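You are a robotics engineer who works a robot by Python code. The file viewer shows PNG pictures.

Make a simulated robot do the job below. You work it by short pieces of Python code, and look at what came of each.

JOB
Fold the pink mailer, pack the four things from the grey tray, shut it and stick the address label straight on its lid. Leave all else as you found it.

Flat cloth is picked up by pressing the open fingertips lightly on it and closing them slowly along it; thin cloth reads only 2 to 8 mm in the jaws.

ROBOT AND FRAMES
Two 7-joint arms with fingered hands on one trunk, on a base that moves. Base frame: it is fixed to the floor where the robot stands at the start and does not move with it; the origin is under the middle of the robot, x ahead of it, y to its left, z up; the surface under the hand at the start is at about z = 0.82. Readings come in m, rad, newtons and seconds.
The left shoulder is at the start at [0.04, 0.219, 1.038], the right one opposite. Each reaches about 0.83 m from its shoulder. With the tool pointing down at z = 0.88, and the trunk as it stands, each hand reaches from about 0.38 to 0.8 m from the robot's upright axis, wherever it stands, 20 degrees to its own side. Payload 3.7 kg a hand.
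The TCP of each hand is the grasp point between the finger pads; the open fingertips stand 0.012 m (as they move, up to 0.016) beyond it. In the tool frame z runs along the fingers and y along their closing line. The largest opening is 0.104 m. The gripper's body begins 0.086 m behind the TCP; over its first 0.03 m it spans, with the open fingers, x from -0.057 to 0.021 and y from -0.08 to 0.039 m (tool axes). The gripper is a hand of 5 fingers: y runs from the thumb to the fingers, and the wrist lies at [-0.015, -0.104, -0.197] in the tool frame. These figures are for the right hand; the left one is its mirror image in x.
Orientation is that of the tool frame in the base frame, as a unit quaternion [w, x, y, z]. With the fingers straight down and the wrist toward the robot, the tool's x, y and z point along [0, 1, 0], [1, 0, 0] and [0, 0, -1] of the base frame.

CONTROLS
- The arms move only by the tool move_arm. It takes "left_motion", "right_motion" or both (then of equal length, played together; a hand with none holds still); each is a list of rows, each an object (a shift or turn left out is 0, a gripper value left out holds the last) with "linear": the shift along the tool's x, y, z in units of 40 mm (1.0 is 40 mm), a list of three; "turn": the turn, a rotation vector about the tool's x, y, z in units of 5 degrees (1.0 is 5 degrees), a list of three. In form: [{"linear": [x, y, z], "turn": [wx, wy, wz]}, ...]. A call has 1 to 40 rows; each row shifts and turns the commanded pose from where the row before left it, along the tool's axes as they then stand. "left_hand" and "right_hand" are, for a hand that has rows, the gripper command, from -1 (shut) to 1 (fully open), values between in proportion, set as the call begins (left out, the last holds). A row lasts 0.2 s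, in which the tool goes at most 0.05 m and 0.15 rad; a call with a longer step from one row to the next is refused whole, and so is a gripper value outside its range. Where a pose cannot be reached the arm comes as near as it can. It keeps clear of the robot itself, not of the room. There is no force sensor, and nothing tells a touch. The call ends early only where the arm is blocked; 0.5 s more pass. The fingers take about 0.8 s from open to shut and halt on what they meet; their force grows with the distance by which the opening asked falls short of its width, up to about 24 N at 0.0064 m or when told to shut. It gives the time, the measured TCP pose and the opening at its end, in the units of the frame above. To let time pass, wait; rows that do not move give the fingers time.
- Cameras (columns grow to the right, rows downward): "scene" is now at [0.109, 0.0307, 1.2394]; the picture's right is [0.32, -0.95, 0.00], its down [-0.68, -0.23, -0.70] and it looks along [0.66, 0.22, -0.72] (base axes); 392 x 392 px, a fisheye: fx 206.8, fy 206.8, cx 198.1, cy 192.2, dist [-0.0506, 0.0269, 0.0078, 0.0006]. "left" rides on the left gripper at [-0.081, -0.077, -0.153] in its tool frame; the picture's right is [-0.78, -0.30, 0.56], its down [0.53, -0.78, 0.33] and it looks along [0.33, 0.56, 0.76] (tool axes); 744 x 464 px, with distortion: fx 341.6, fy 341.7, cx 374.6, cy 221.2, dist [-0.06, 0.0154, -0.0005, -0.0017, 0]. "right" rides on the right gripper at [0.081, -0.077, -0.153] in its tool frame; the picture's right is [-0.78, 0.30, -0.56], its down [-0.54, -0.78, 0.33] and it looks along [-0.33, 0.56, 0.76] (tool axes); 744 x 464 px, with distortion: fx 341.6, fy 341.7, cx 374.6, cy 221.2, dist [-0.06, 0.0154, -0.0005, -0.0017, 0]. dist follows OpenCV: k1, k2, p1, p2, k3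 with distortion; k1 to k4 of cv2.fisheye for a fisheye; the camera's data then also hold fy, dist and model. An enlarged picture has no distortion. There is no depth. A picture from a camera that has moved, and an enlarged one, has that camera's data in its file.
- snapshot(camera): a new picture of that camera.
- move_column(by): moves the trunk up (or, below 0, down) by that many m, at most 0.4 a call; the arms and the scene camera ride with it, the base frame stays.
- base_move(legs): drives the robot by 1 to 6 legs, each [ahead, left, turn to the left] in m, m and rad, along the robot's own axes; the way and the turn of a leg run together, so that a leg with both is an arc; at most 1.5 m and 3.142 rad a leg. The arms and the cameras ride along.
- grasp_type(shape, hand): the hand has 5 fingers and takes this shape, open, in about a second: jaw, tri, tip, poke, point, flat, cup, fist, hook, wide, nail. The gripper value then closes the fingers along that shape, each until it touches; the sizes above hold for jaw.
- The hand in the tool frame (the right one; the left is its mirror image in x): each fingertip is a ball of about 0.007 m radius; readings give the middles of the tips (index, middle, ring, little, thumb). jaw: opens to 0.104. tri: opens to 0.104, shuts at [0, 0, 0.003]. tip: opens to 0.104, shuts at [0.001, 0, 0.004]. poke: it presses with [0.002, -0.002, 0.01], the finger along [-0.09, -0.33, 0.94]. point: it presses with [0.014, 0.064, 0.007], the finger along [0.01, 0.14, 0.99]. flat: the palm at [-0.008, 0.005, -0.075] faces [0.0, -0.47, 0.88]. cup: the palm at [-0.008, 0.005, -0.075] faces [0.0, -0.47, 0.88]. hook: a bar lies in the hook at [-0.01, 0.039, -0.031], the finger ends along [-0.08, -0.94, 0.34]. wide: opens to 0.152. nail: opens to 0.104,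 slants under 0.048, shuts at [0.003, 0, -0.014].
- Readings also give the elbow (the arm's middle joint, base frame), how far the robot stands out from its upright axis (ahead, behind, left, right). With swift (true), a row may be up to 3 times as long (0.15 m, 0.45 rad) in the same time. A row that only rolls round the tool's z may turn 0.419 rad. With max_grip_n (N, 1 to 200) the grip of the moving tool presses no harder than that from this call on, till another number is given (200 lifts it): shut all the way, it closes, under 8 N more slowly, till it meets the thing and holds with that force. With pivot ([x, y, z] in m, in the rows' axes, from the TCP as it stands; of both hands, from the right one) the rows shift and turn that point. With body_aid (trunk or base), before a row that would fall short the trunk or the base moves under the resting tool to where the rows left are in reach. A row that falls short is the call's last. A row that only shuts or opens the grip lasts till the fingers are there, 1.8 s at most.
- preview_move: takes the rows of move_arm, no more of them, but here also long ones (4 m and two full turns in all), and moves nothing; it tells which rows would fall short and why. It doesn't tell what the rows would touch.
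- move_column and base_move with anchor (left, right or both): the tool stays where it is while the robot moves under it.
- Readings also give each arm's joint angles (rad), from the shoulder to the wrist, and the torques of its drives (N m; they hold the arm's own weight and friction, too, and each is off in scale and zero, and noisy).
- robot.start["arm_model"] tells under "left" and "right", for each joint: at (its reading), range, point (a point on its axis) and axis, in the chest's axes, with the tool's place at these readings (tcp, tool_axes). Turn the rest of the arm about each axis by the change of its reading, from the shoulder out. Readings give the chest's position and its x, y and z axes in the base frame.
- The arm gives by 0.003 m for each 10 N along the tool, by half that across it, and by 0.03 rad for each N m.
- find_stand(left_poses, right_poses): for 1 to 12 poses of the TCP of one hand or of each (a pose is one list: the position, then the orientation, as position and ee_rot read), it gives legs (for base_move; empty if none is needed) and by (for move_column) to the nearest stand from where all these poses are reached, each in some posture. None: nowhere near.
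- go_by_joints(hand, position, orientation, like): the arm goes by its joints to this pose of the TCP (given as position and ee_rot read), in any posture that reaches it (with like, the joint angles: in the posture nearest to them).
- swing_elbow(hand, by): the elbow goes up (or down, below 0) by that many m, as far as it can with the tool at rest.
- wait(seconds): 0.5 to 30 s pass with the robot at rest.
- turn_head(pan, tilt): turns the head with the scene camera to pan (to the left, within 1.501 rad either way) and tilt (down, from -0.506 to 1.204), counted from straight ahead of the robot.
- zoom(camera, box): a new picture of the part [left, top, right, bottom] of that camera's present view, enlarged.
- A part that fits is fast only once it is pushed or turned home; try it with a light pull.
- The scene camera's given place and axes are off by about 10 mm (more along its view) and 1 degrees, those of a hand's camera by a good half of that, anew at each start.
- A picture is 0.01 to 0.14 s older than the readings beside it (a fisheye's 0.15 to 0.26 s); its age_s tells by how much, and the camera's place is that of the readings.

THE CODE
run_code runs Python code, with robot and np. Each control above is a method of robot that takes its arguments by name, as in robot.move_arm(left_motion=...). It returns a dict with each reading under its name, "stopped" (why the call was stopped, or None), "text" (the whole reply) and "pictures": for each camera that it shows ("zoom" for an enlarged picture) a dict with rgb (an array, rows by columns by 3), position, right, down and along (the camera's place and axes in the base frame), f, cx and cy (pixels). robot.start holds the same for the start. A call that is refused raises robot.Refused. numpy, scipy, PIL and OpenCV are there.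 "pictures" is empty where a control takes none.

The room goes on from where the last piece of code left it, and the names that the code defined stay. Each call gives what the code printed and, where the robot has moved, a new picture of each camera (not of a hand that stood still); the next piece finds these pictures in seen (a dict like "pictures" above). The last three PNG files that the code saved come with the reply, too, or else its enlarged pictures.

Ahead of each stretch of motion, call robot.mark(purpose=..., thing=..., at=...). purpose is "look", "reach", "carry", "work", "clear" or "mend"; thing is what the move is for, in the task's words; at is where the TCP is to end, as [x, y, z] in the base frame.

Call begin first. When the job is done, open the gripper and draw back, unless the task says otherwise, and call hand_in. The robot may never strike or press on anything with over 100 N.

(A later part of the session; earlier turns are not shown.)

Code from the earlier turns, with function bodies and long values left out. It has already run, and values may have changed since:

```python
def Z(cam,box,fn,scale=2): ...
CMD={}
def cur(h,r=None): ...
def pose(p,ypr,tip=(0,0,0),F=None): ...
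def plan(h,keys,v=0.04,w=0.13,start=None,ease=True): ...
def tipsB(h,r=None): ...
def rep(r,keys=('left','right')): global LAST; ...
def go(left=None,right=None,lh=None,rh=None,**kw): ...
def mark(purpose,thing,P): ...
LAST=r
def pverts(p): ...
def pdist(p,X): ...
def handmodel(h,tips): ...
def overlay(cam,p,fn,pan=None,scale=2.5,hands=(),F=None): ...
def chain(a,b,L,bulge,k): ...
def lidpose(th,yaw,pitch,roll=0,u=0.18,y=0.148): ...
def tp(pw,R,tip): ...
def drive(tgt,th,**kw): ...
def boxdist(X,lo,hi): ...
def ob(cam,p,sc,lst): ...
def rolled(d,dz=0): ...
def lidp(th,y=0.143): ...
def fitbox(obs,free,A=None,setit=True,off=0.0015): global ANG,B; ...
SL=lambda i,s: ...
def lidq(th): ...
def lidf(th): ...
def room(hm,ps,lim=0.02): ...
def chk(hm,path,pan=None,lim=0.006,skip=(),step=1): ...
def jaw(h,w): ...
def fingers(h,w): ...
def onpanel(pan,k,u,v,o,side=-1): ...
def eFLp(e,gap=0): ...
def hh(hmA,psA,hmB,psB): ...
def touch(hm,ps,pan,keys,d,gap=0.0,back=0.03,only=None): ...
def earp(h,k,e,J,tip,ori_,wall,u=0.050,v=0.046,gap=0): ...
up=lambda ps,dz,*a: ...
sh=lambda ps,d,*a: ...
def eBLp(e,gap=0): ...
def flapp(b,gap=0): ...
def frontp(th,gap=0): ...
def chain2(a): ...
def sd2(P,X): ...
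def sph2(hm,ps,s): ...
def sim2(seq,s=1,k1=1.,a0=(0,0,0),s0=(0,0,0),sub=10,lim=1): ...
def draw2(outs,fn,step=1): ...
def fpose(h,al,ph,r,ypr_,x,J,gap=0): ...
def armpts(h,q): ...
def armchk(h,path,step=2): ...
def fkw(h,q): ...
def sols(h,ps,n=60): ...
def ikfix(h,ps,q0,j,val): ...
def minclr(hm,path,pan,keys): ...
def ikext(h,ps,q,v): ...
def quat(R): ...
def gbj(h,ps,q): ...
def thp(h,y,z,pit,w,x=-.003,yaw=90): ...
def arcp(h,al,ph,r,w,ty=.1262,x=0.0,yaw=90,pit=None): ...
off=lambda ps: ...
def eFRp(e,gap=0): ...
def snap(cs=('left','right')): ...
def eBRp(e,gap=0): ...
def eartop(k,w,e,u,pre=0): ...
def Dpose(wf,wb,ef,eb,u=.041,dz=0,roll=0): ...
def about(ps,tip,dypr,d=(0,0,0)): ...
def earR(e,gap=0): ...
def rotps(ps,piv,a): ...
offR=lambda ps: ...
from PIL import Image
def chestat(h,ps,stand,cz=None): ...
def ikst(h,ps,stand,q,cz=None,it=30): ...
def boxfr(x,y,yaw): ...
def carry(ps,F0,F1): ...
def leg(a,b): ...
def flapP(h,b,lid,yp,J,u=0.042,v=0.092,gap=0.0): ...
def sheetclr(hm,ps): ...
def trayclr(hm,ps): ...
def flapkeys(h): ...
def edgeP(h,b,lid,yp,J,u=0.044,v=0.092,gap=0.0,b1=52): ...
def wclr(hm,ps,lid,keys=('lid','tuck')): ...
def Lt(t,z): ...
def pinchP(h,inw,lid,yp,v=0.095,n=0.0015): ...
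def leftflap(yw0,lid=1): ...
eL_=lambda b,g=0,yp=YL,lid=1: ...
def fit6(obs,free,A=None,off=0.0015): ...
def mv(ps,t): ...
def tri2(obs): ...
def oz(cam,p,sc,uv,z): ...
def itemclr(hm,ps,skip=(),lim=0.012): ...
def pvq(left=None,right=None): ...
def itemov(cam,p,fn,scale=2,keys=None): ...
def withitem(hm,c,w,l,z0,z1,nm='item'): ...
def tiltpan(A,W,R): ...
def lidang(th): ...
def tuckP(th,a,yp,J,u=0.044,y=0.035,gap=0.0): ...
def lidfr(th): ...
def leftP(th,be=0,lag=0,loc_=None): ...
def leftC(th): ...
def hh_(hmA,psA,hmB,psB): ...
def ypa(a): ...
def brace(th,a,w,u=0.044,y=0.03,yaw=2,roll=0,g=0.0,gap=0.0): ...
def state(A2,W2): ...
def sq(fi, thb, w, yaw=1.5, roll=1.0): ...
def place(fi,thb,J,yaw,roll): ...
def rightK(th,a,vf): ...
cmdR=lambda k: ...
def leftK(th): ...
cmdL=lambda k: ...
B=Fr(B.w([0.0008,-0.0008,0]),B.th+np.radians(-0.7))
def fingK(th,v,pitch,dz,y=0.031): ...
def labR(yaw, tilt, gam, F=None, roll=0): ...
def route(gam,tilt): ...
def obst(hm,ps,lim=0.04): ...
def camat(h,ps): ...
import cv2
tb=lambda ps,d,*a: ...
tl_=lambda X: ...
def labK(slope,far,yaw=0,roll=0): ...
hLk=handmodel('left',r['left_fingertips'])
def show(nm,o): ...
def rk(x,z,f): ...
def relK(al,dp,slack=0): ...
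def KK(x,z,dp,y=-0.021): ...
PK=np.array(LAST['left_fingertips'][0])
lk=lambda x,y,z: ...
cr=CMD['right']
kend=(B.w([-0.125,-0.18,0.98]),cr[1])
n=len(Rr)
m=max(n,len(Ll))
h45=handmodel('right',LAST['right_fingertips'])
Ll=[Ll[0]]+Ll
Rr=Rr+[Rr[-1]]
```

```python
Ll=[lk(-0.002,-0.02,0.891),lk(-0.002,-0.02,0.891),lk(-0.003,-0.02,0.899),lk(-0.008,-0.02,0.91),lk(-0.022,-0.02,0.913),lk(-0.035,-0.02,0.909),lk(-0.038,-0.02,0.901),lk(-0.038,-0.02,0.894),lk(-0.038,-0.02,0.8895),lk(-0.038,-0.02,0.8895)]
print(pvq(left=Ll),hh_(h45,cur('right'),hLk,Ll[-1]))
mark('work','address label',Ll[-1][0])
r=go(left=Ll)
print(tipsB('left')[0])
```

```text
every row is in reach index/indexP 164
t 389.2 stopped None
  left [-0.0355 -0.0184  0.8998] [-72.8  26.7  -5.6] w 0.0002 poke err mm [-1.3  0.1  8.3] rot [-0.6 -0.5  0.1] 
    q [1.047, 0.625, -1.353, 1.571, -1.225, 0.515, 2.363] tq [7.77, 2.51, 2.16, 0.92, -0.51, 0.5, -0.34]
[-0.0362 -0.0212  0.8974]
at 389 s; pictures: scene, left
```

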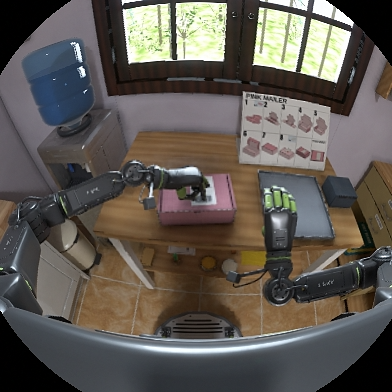

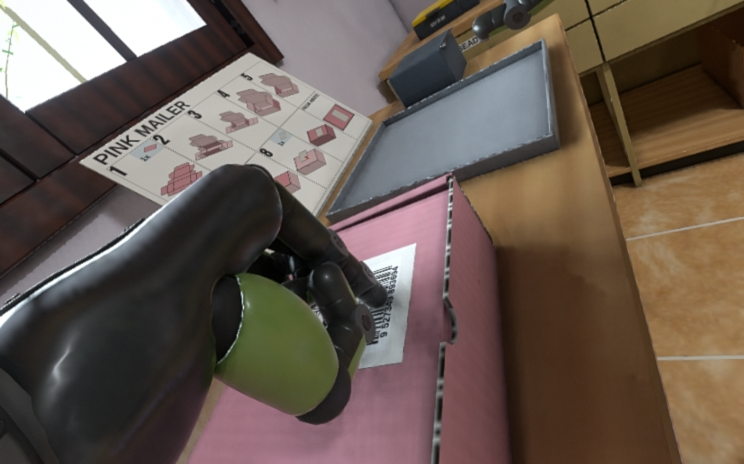

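```python
cl=CMD['left']
kend=pose((-0.05,0.21,0.985),(-60,36,-12),PK)
pl=plan('left',[up(cl,0.028,0.014),sh(cl,(-0.003,0.06,0.07),0.035),kend+(0.04,)])
for k in pl[::2]: print(B.l(k[0]).round(3),obst(hLk,k,0.03),room(hLk,k,0.05))
print(pvq(left=pl))
mark('clear','pink mailer',kend[0])
r=go(left=pl)
```

```text
[-0.034 -0.019  0.897]  index/box:-7 
[-0.034 -0.016  0.926]  index/box:20 
[-0.037  0.046  0.963]  
[-0.042  0.113  0.978]  
[-0.047  0.192  0.986]  
every row is in reach
t 392.3 stopped None
  left [-0.0513  0.2158  0.9853] [-60.1  36.2 -11.6] w 0.0002 poke err mm [-2.5  2.2 -1.1] rot [-0.  -0.4  0.1] 
    q [0.756, 1.225, -0.929, 1.709, -0.567, 0.763, 1.887] tq [9.14, 7.79, 7.01, 2.08, 0.64, -0.36, -0.09]
at 392 s; pictures: scene, left
```

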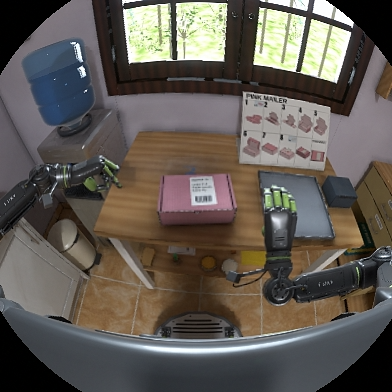

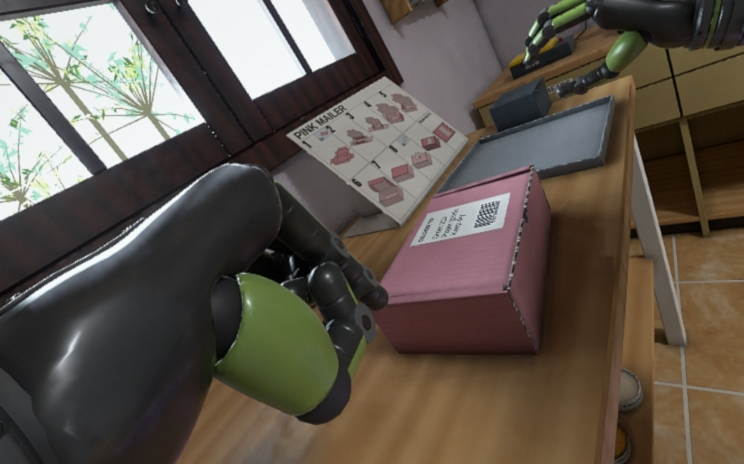

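```python
S=snap(('scene','left','right'))
ps1=Z('scene',[150,160,245,235],'a.png',3)
pz=Z('left',[370,130,660,370],'b.png',2)
Image.fromarray(S['scene']['rgb']).resize((1176,1176),Image.LANCZOS).save('c.png')
```

```text
at 392 s; pictures: a.png, b.png, c.png
```

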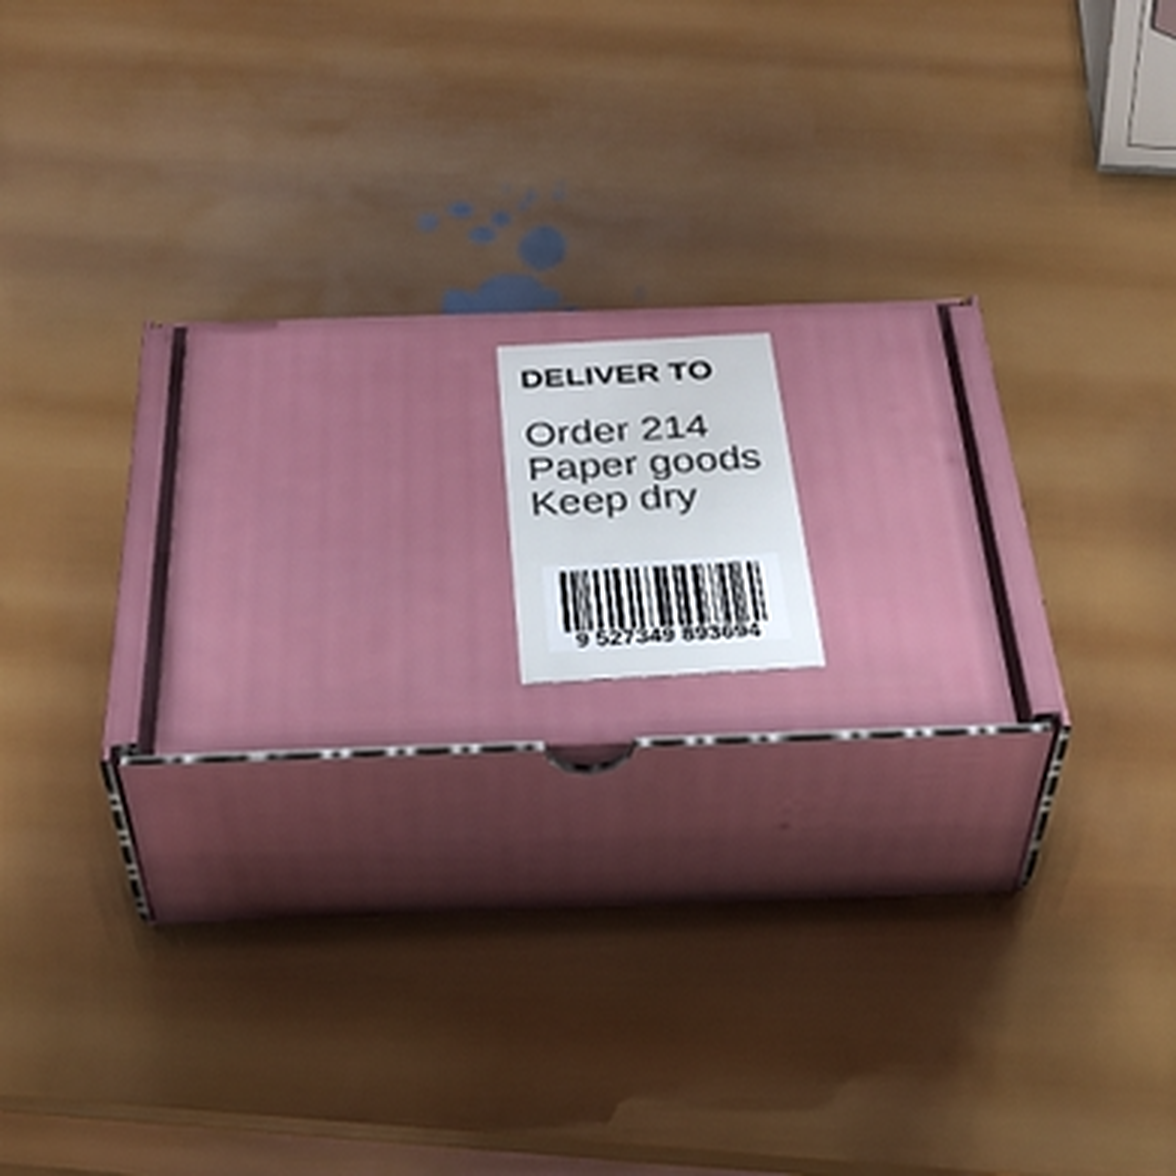

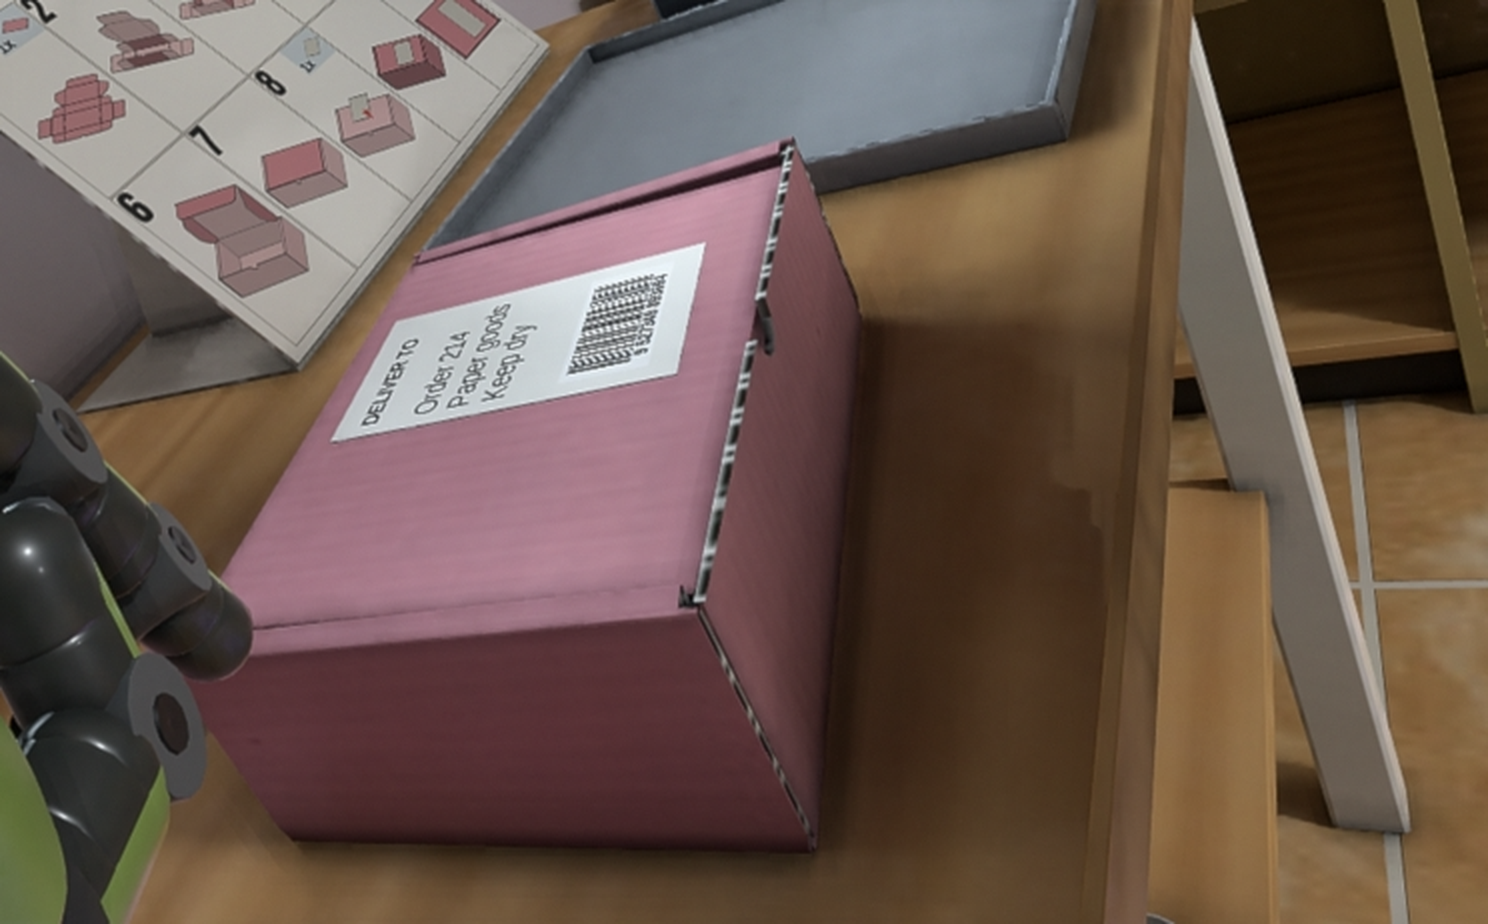

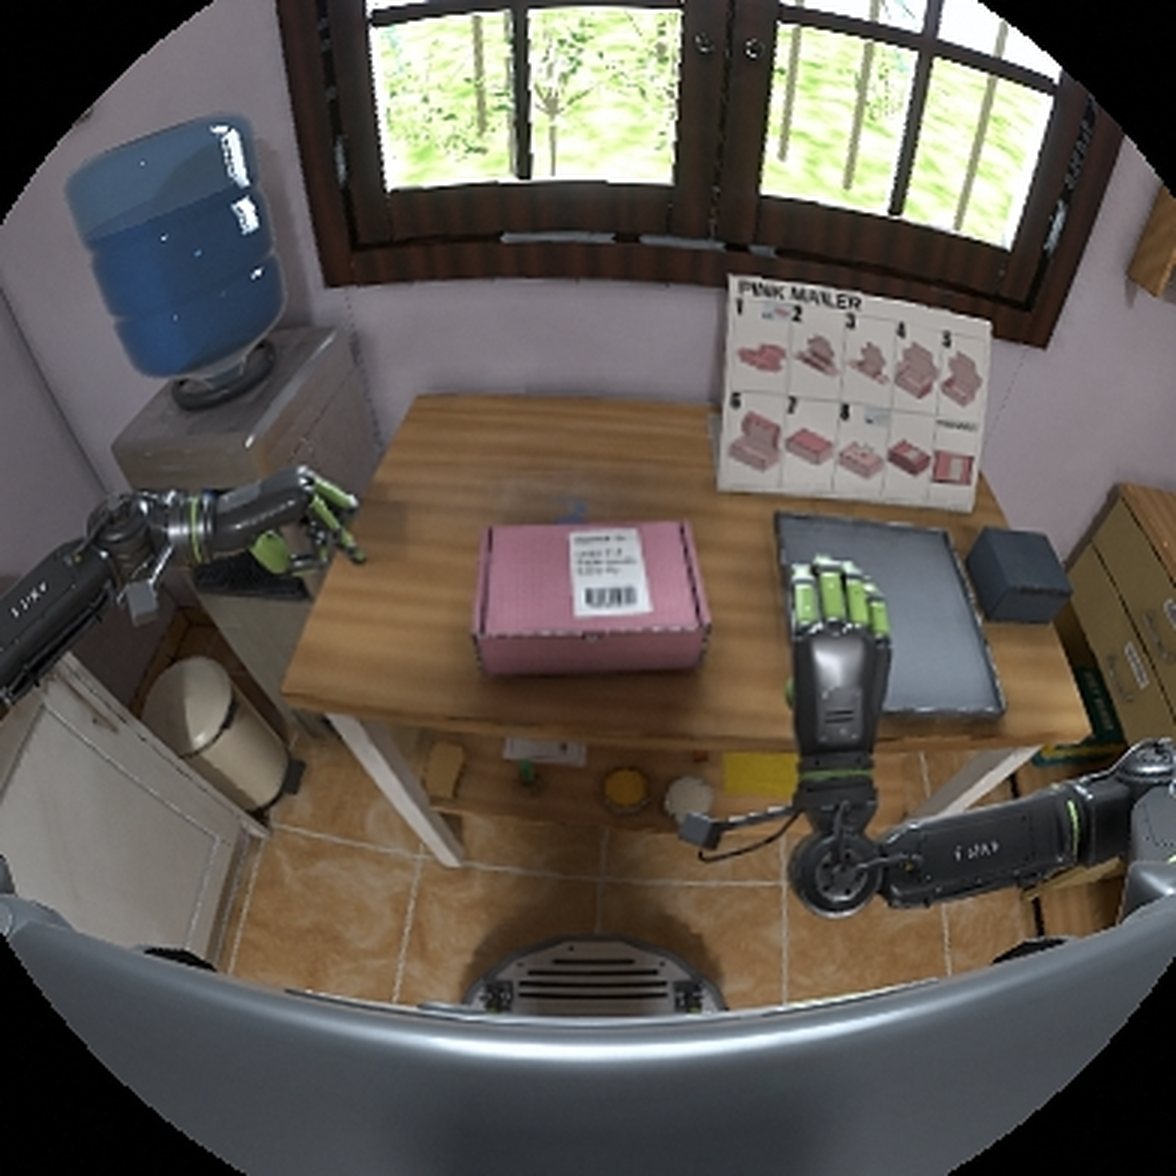

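```python
mark('clear','pink mailer',cur('left')[0])
r=robot.grasp_type(shape='jaw',hand='left');rep(r,['left','right'])
r=robot.wait(seconds=2)
ps2=Z('scene',[150,160,245,235],'a.png',3)
pz=Z('left',[370,130,660,370],'b.png',2)
print('picture change',np.abs(ps2['rgb'].astype(float)-ps1['rgb']).mean())
H=cv2.getPerspectiveTransform(np.float32([(146,322),(977,296),(1071,725),(100,760)]),np.float32([(.0755,.1185),(.0755,-.1185),(-.0755,-.1185),(-.0755,.1185)]))
Q=cv2.perspectiveTransform(np.float32([[(497,347),(769,333),(825,665),(521,685)]]),H)[0];ax=Q[0]+Q[1]-Q[2]-Q[3]
print(Q.round(4),'centre',Q.mean(0).round(4),'angle %.1f'%np.degrees(np.arctan2(ax[1],ax[0])))
```

```text
t 393.2 stopped None
  left [-0.0514  0.2156  0.9854] [-60.2  36.2 -11.6] w 0.0921 jaw err mm [-2.6  2.  -1. ] rot [ 0.  -0.3  0. ] 
    q [0.756, 1.225, -0.929, 1.709, -0.567, 0.763, 1.887] tq [8.91, 7.99, 7.36, 2.18, 0.81, -0.31, -0.21]
  right [-0.1232 -0.1785  0.983 ] [ 17.4  70.3 -28.2] w 0.0457 jaw err mm [1.8 1.5 3. ] rot [-0.1  0.   0.4] 
    q [0.651, 0.894, -1.681, 2.26, -1.321, -1.646, 1.599] tq [7.01, 3.88, 4.52, 4.84, -0.88, 0.01, 0.1]
picture change 1.2306894696654171
[[ 0.0611  0.0192]
 [ 0.0632 -0.0576]
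 [-0.0545 -0.0603]
 [-0.0574  0.0158]] centre [ 0.0031 -0.0207] angle 1.5
at 396 s; pictures: scene, left, a.png, b.png
```

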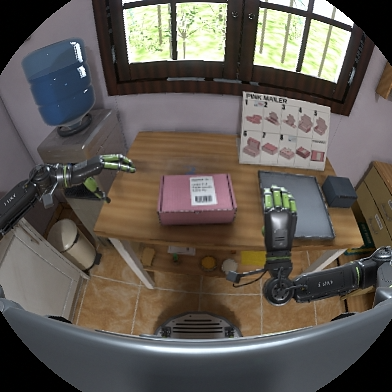

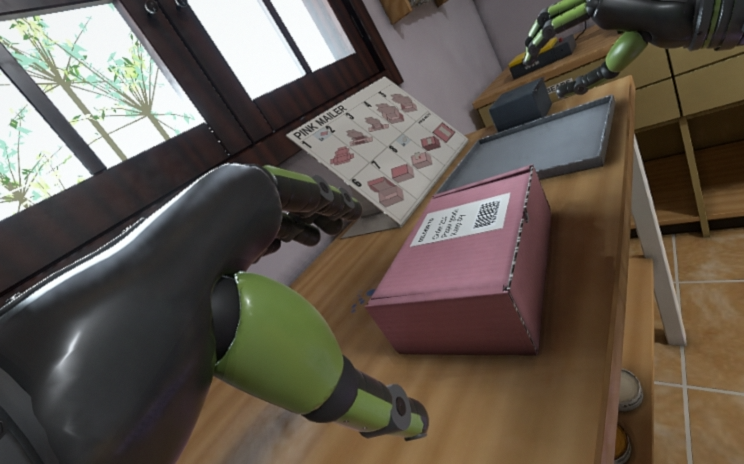

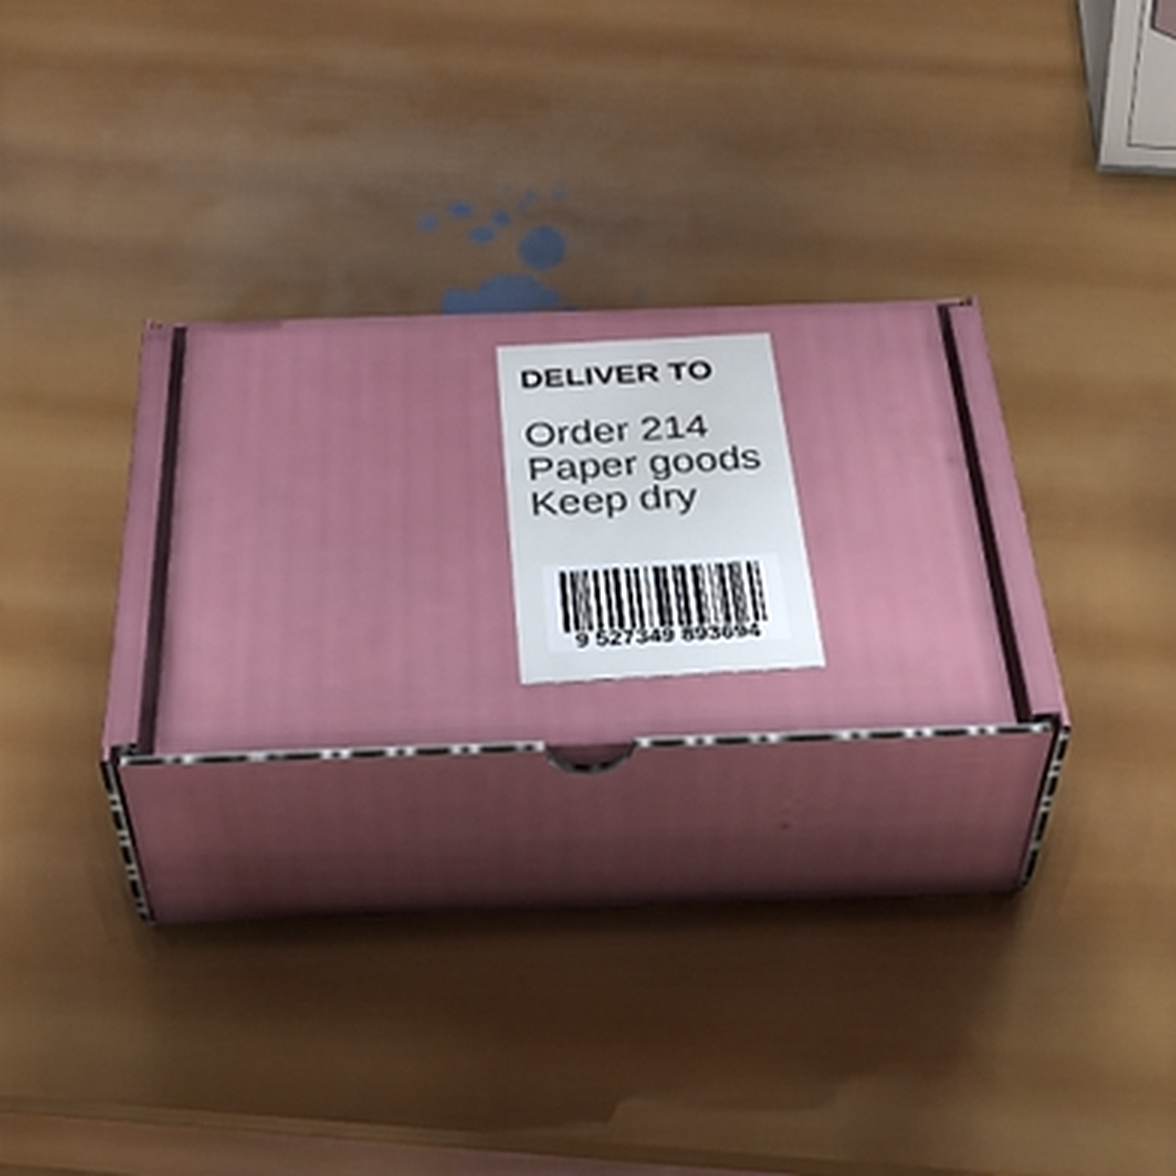

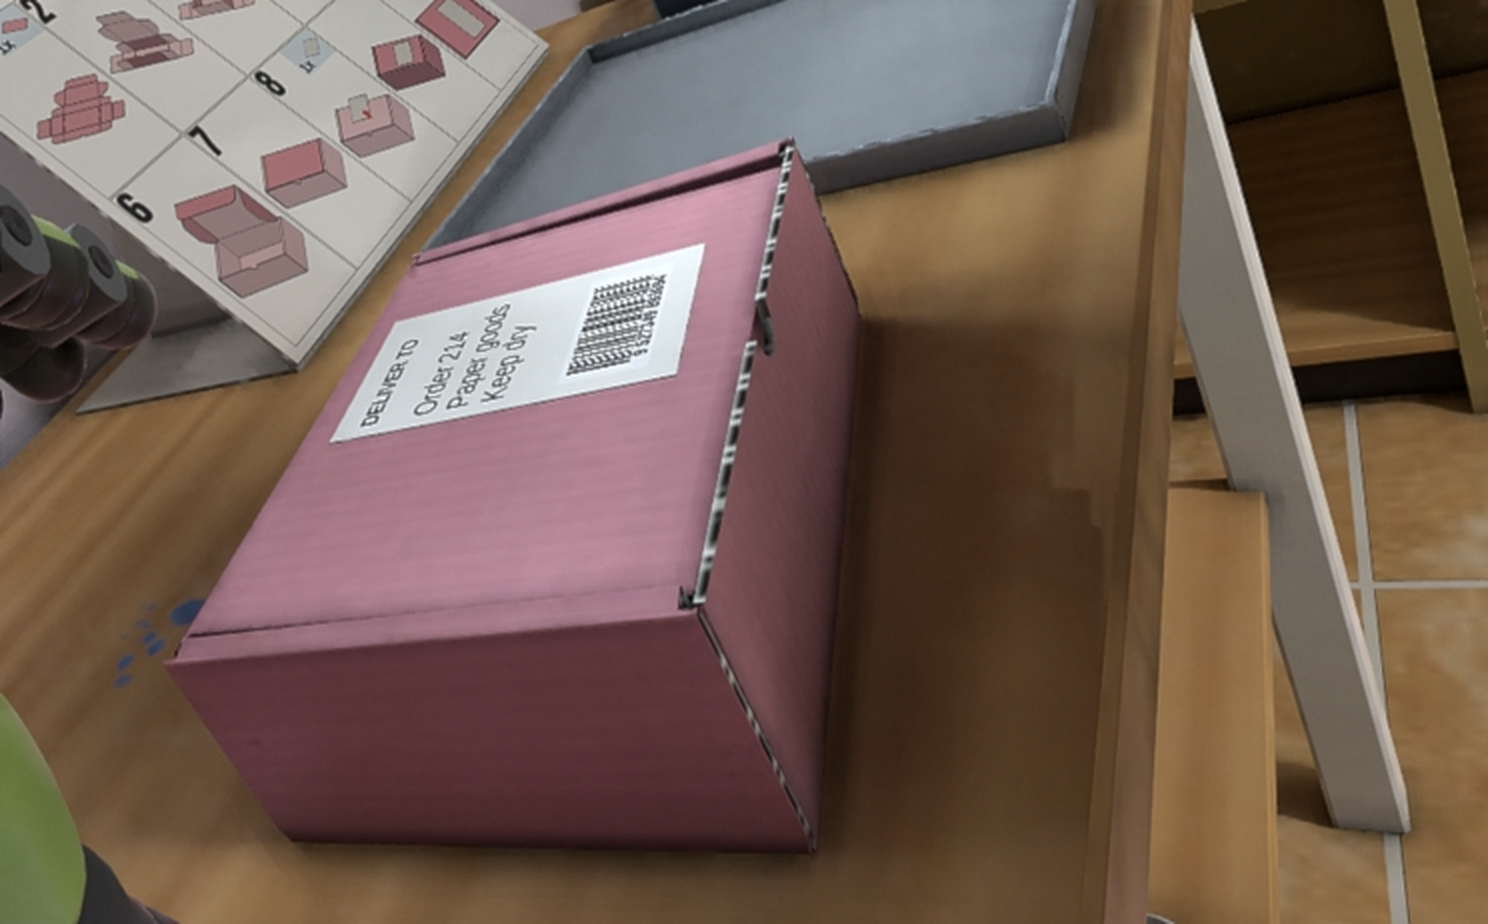

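Request:
hand_in()

```text
Handed in.
```

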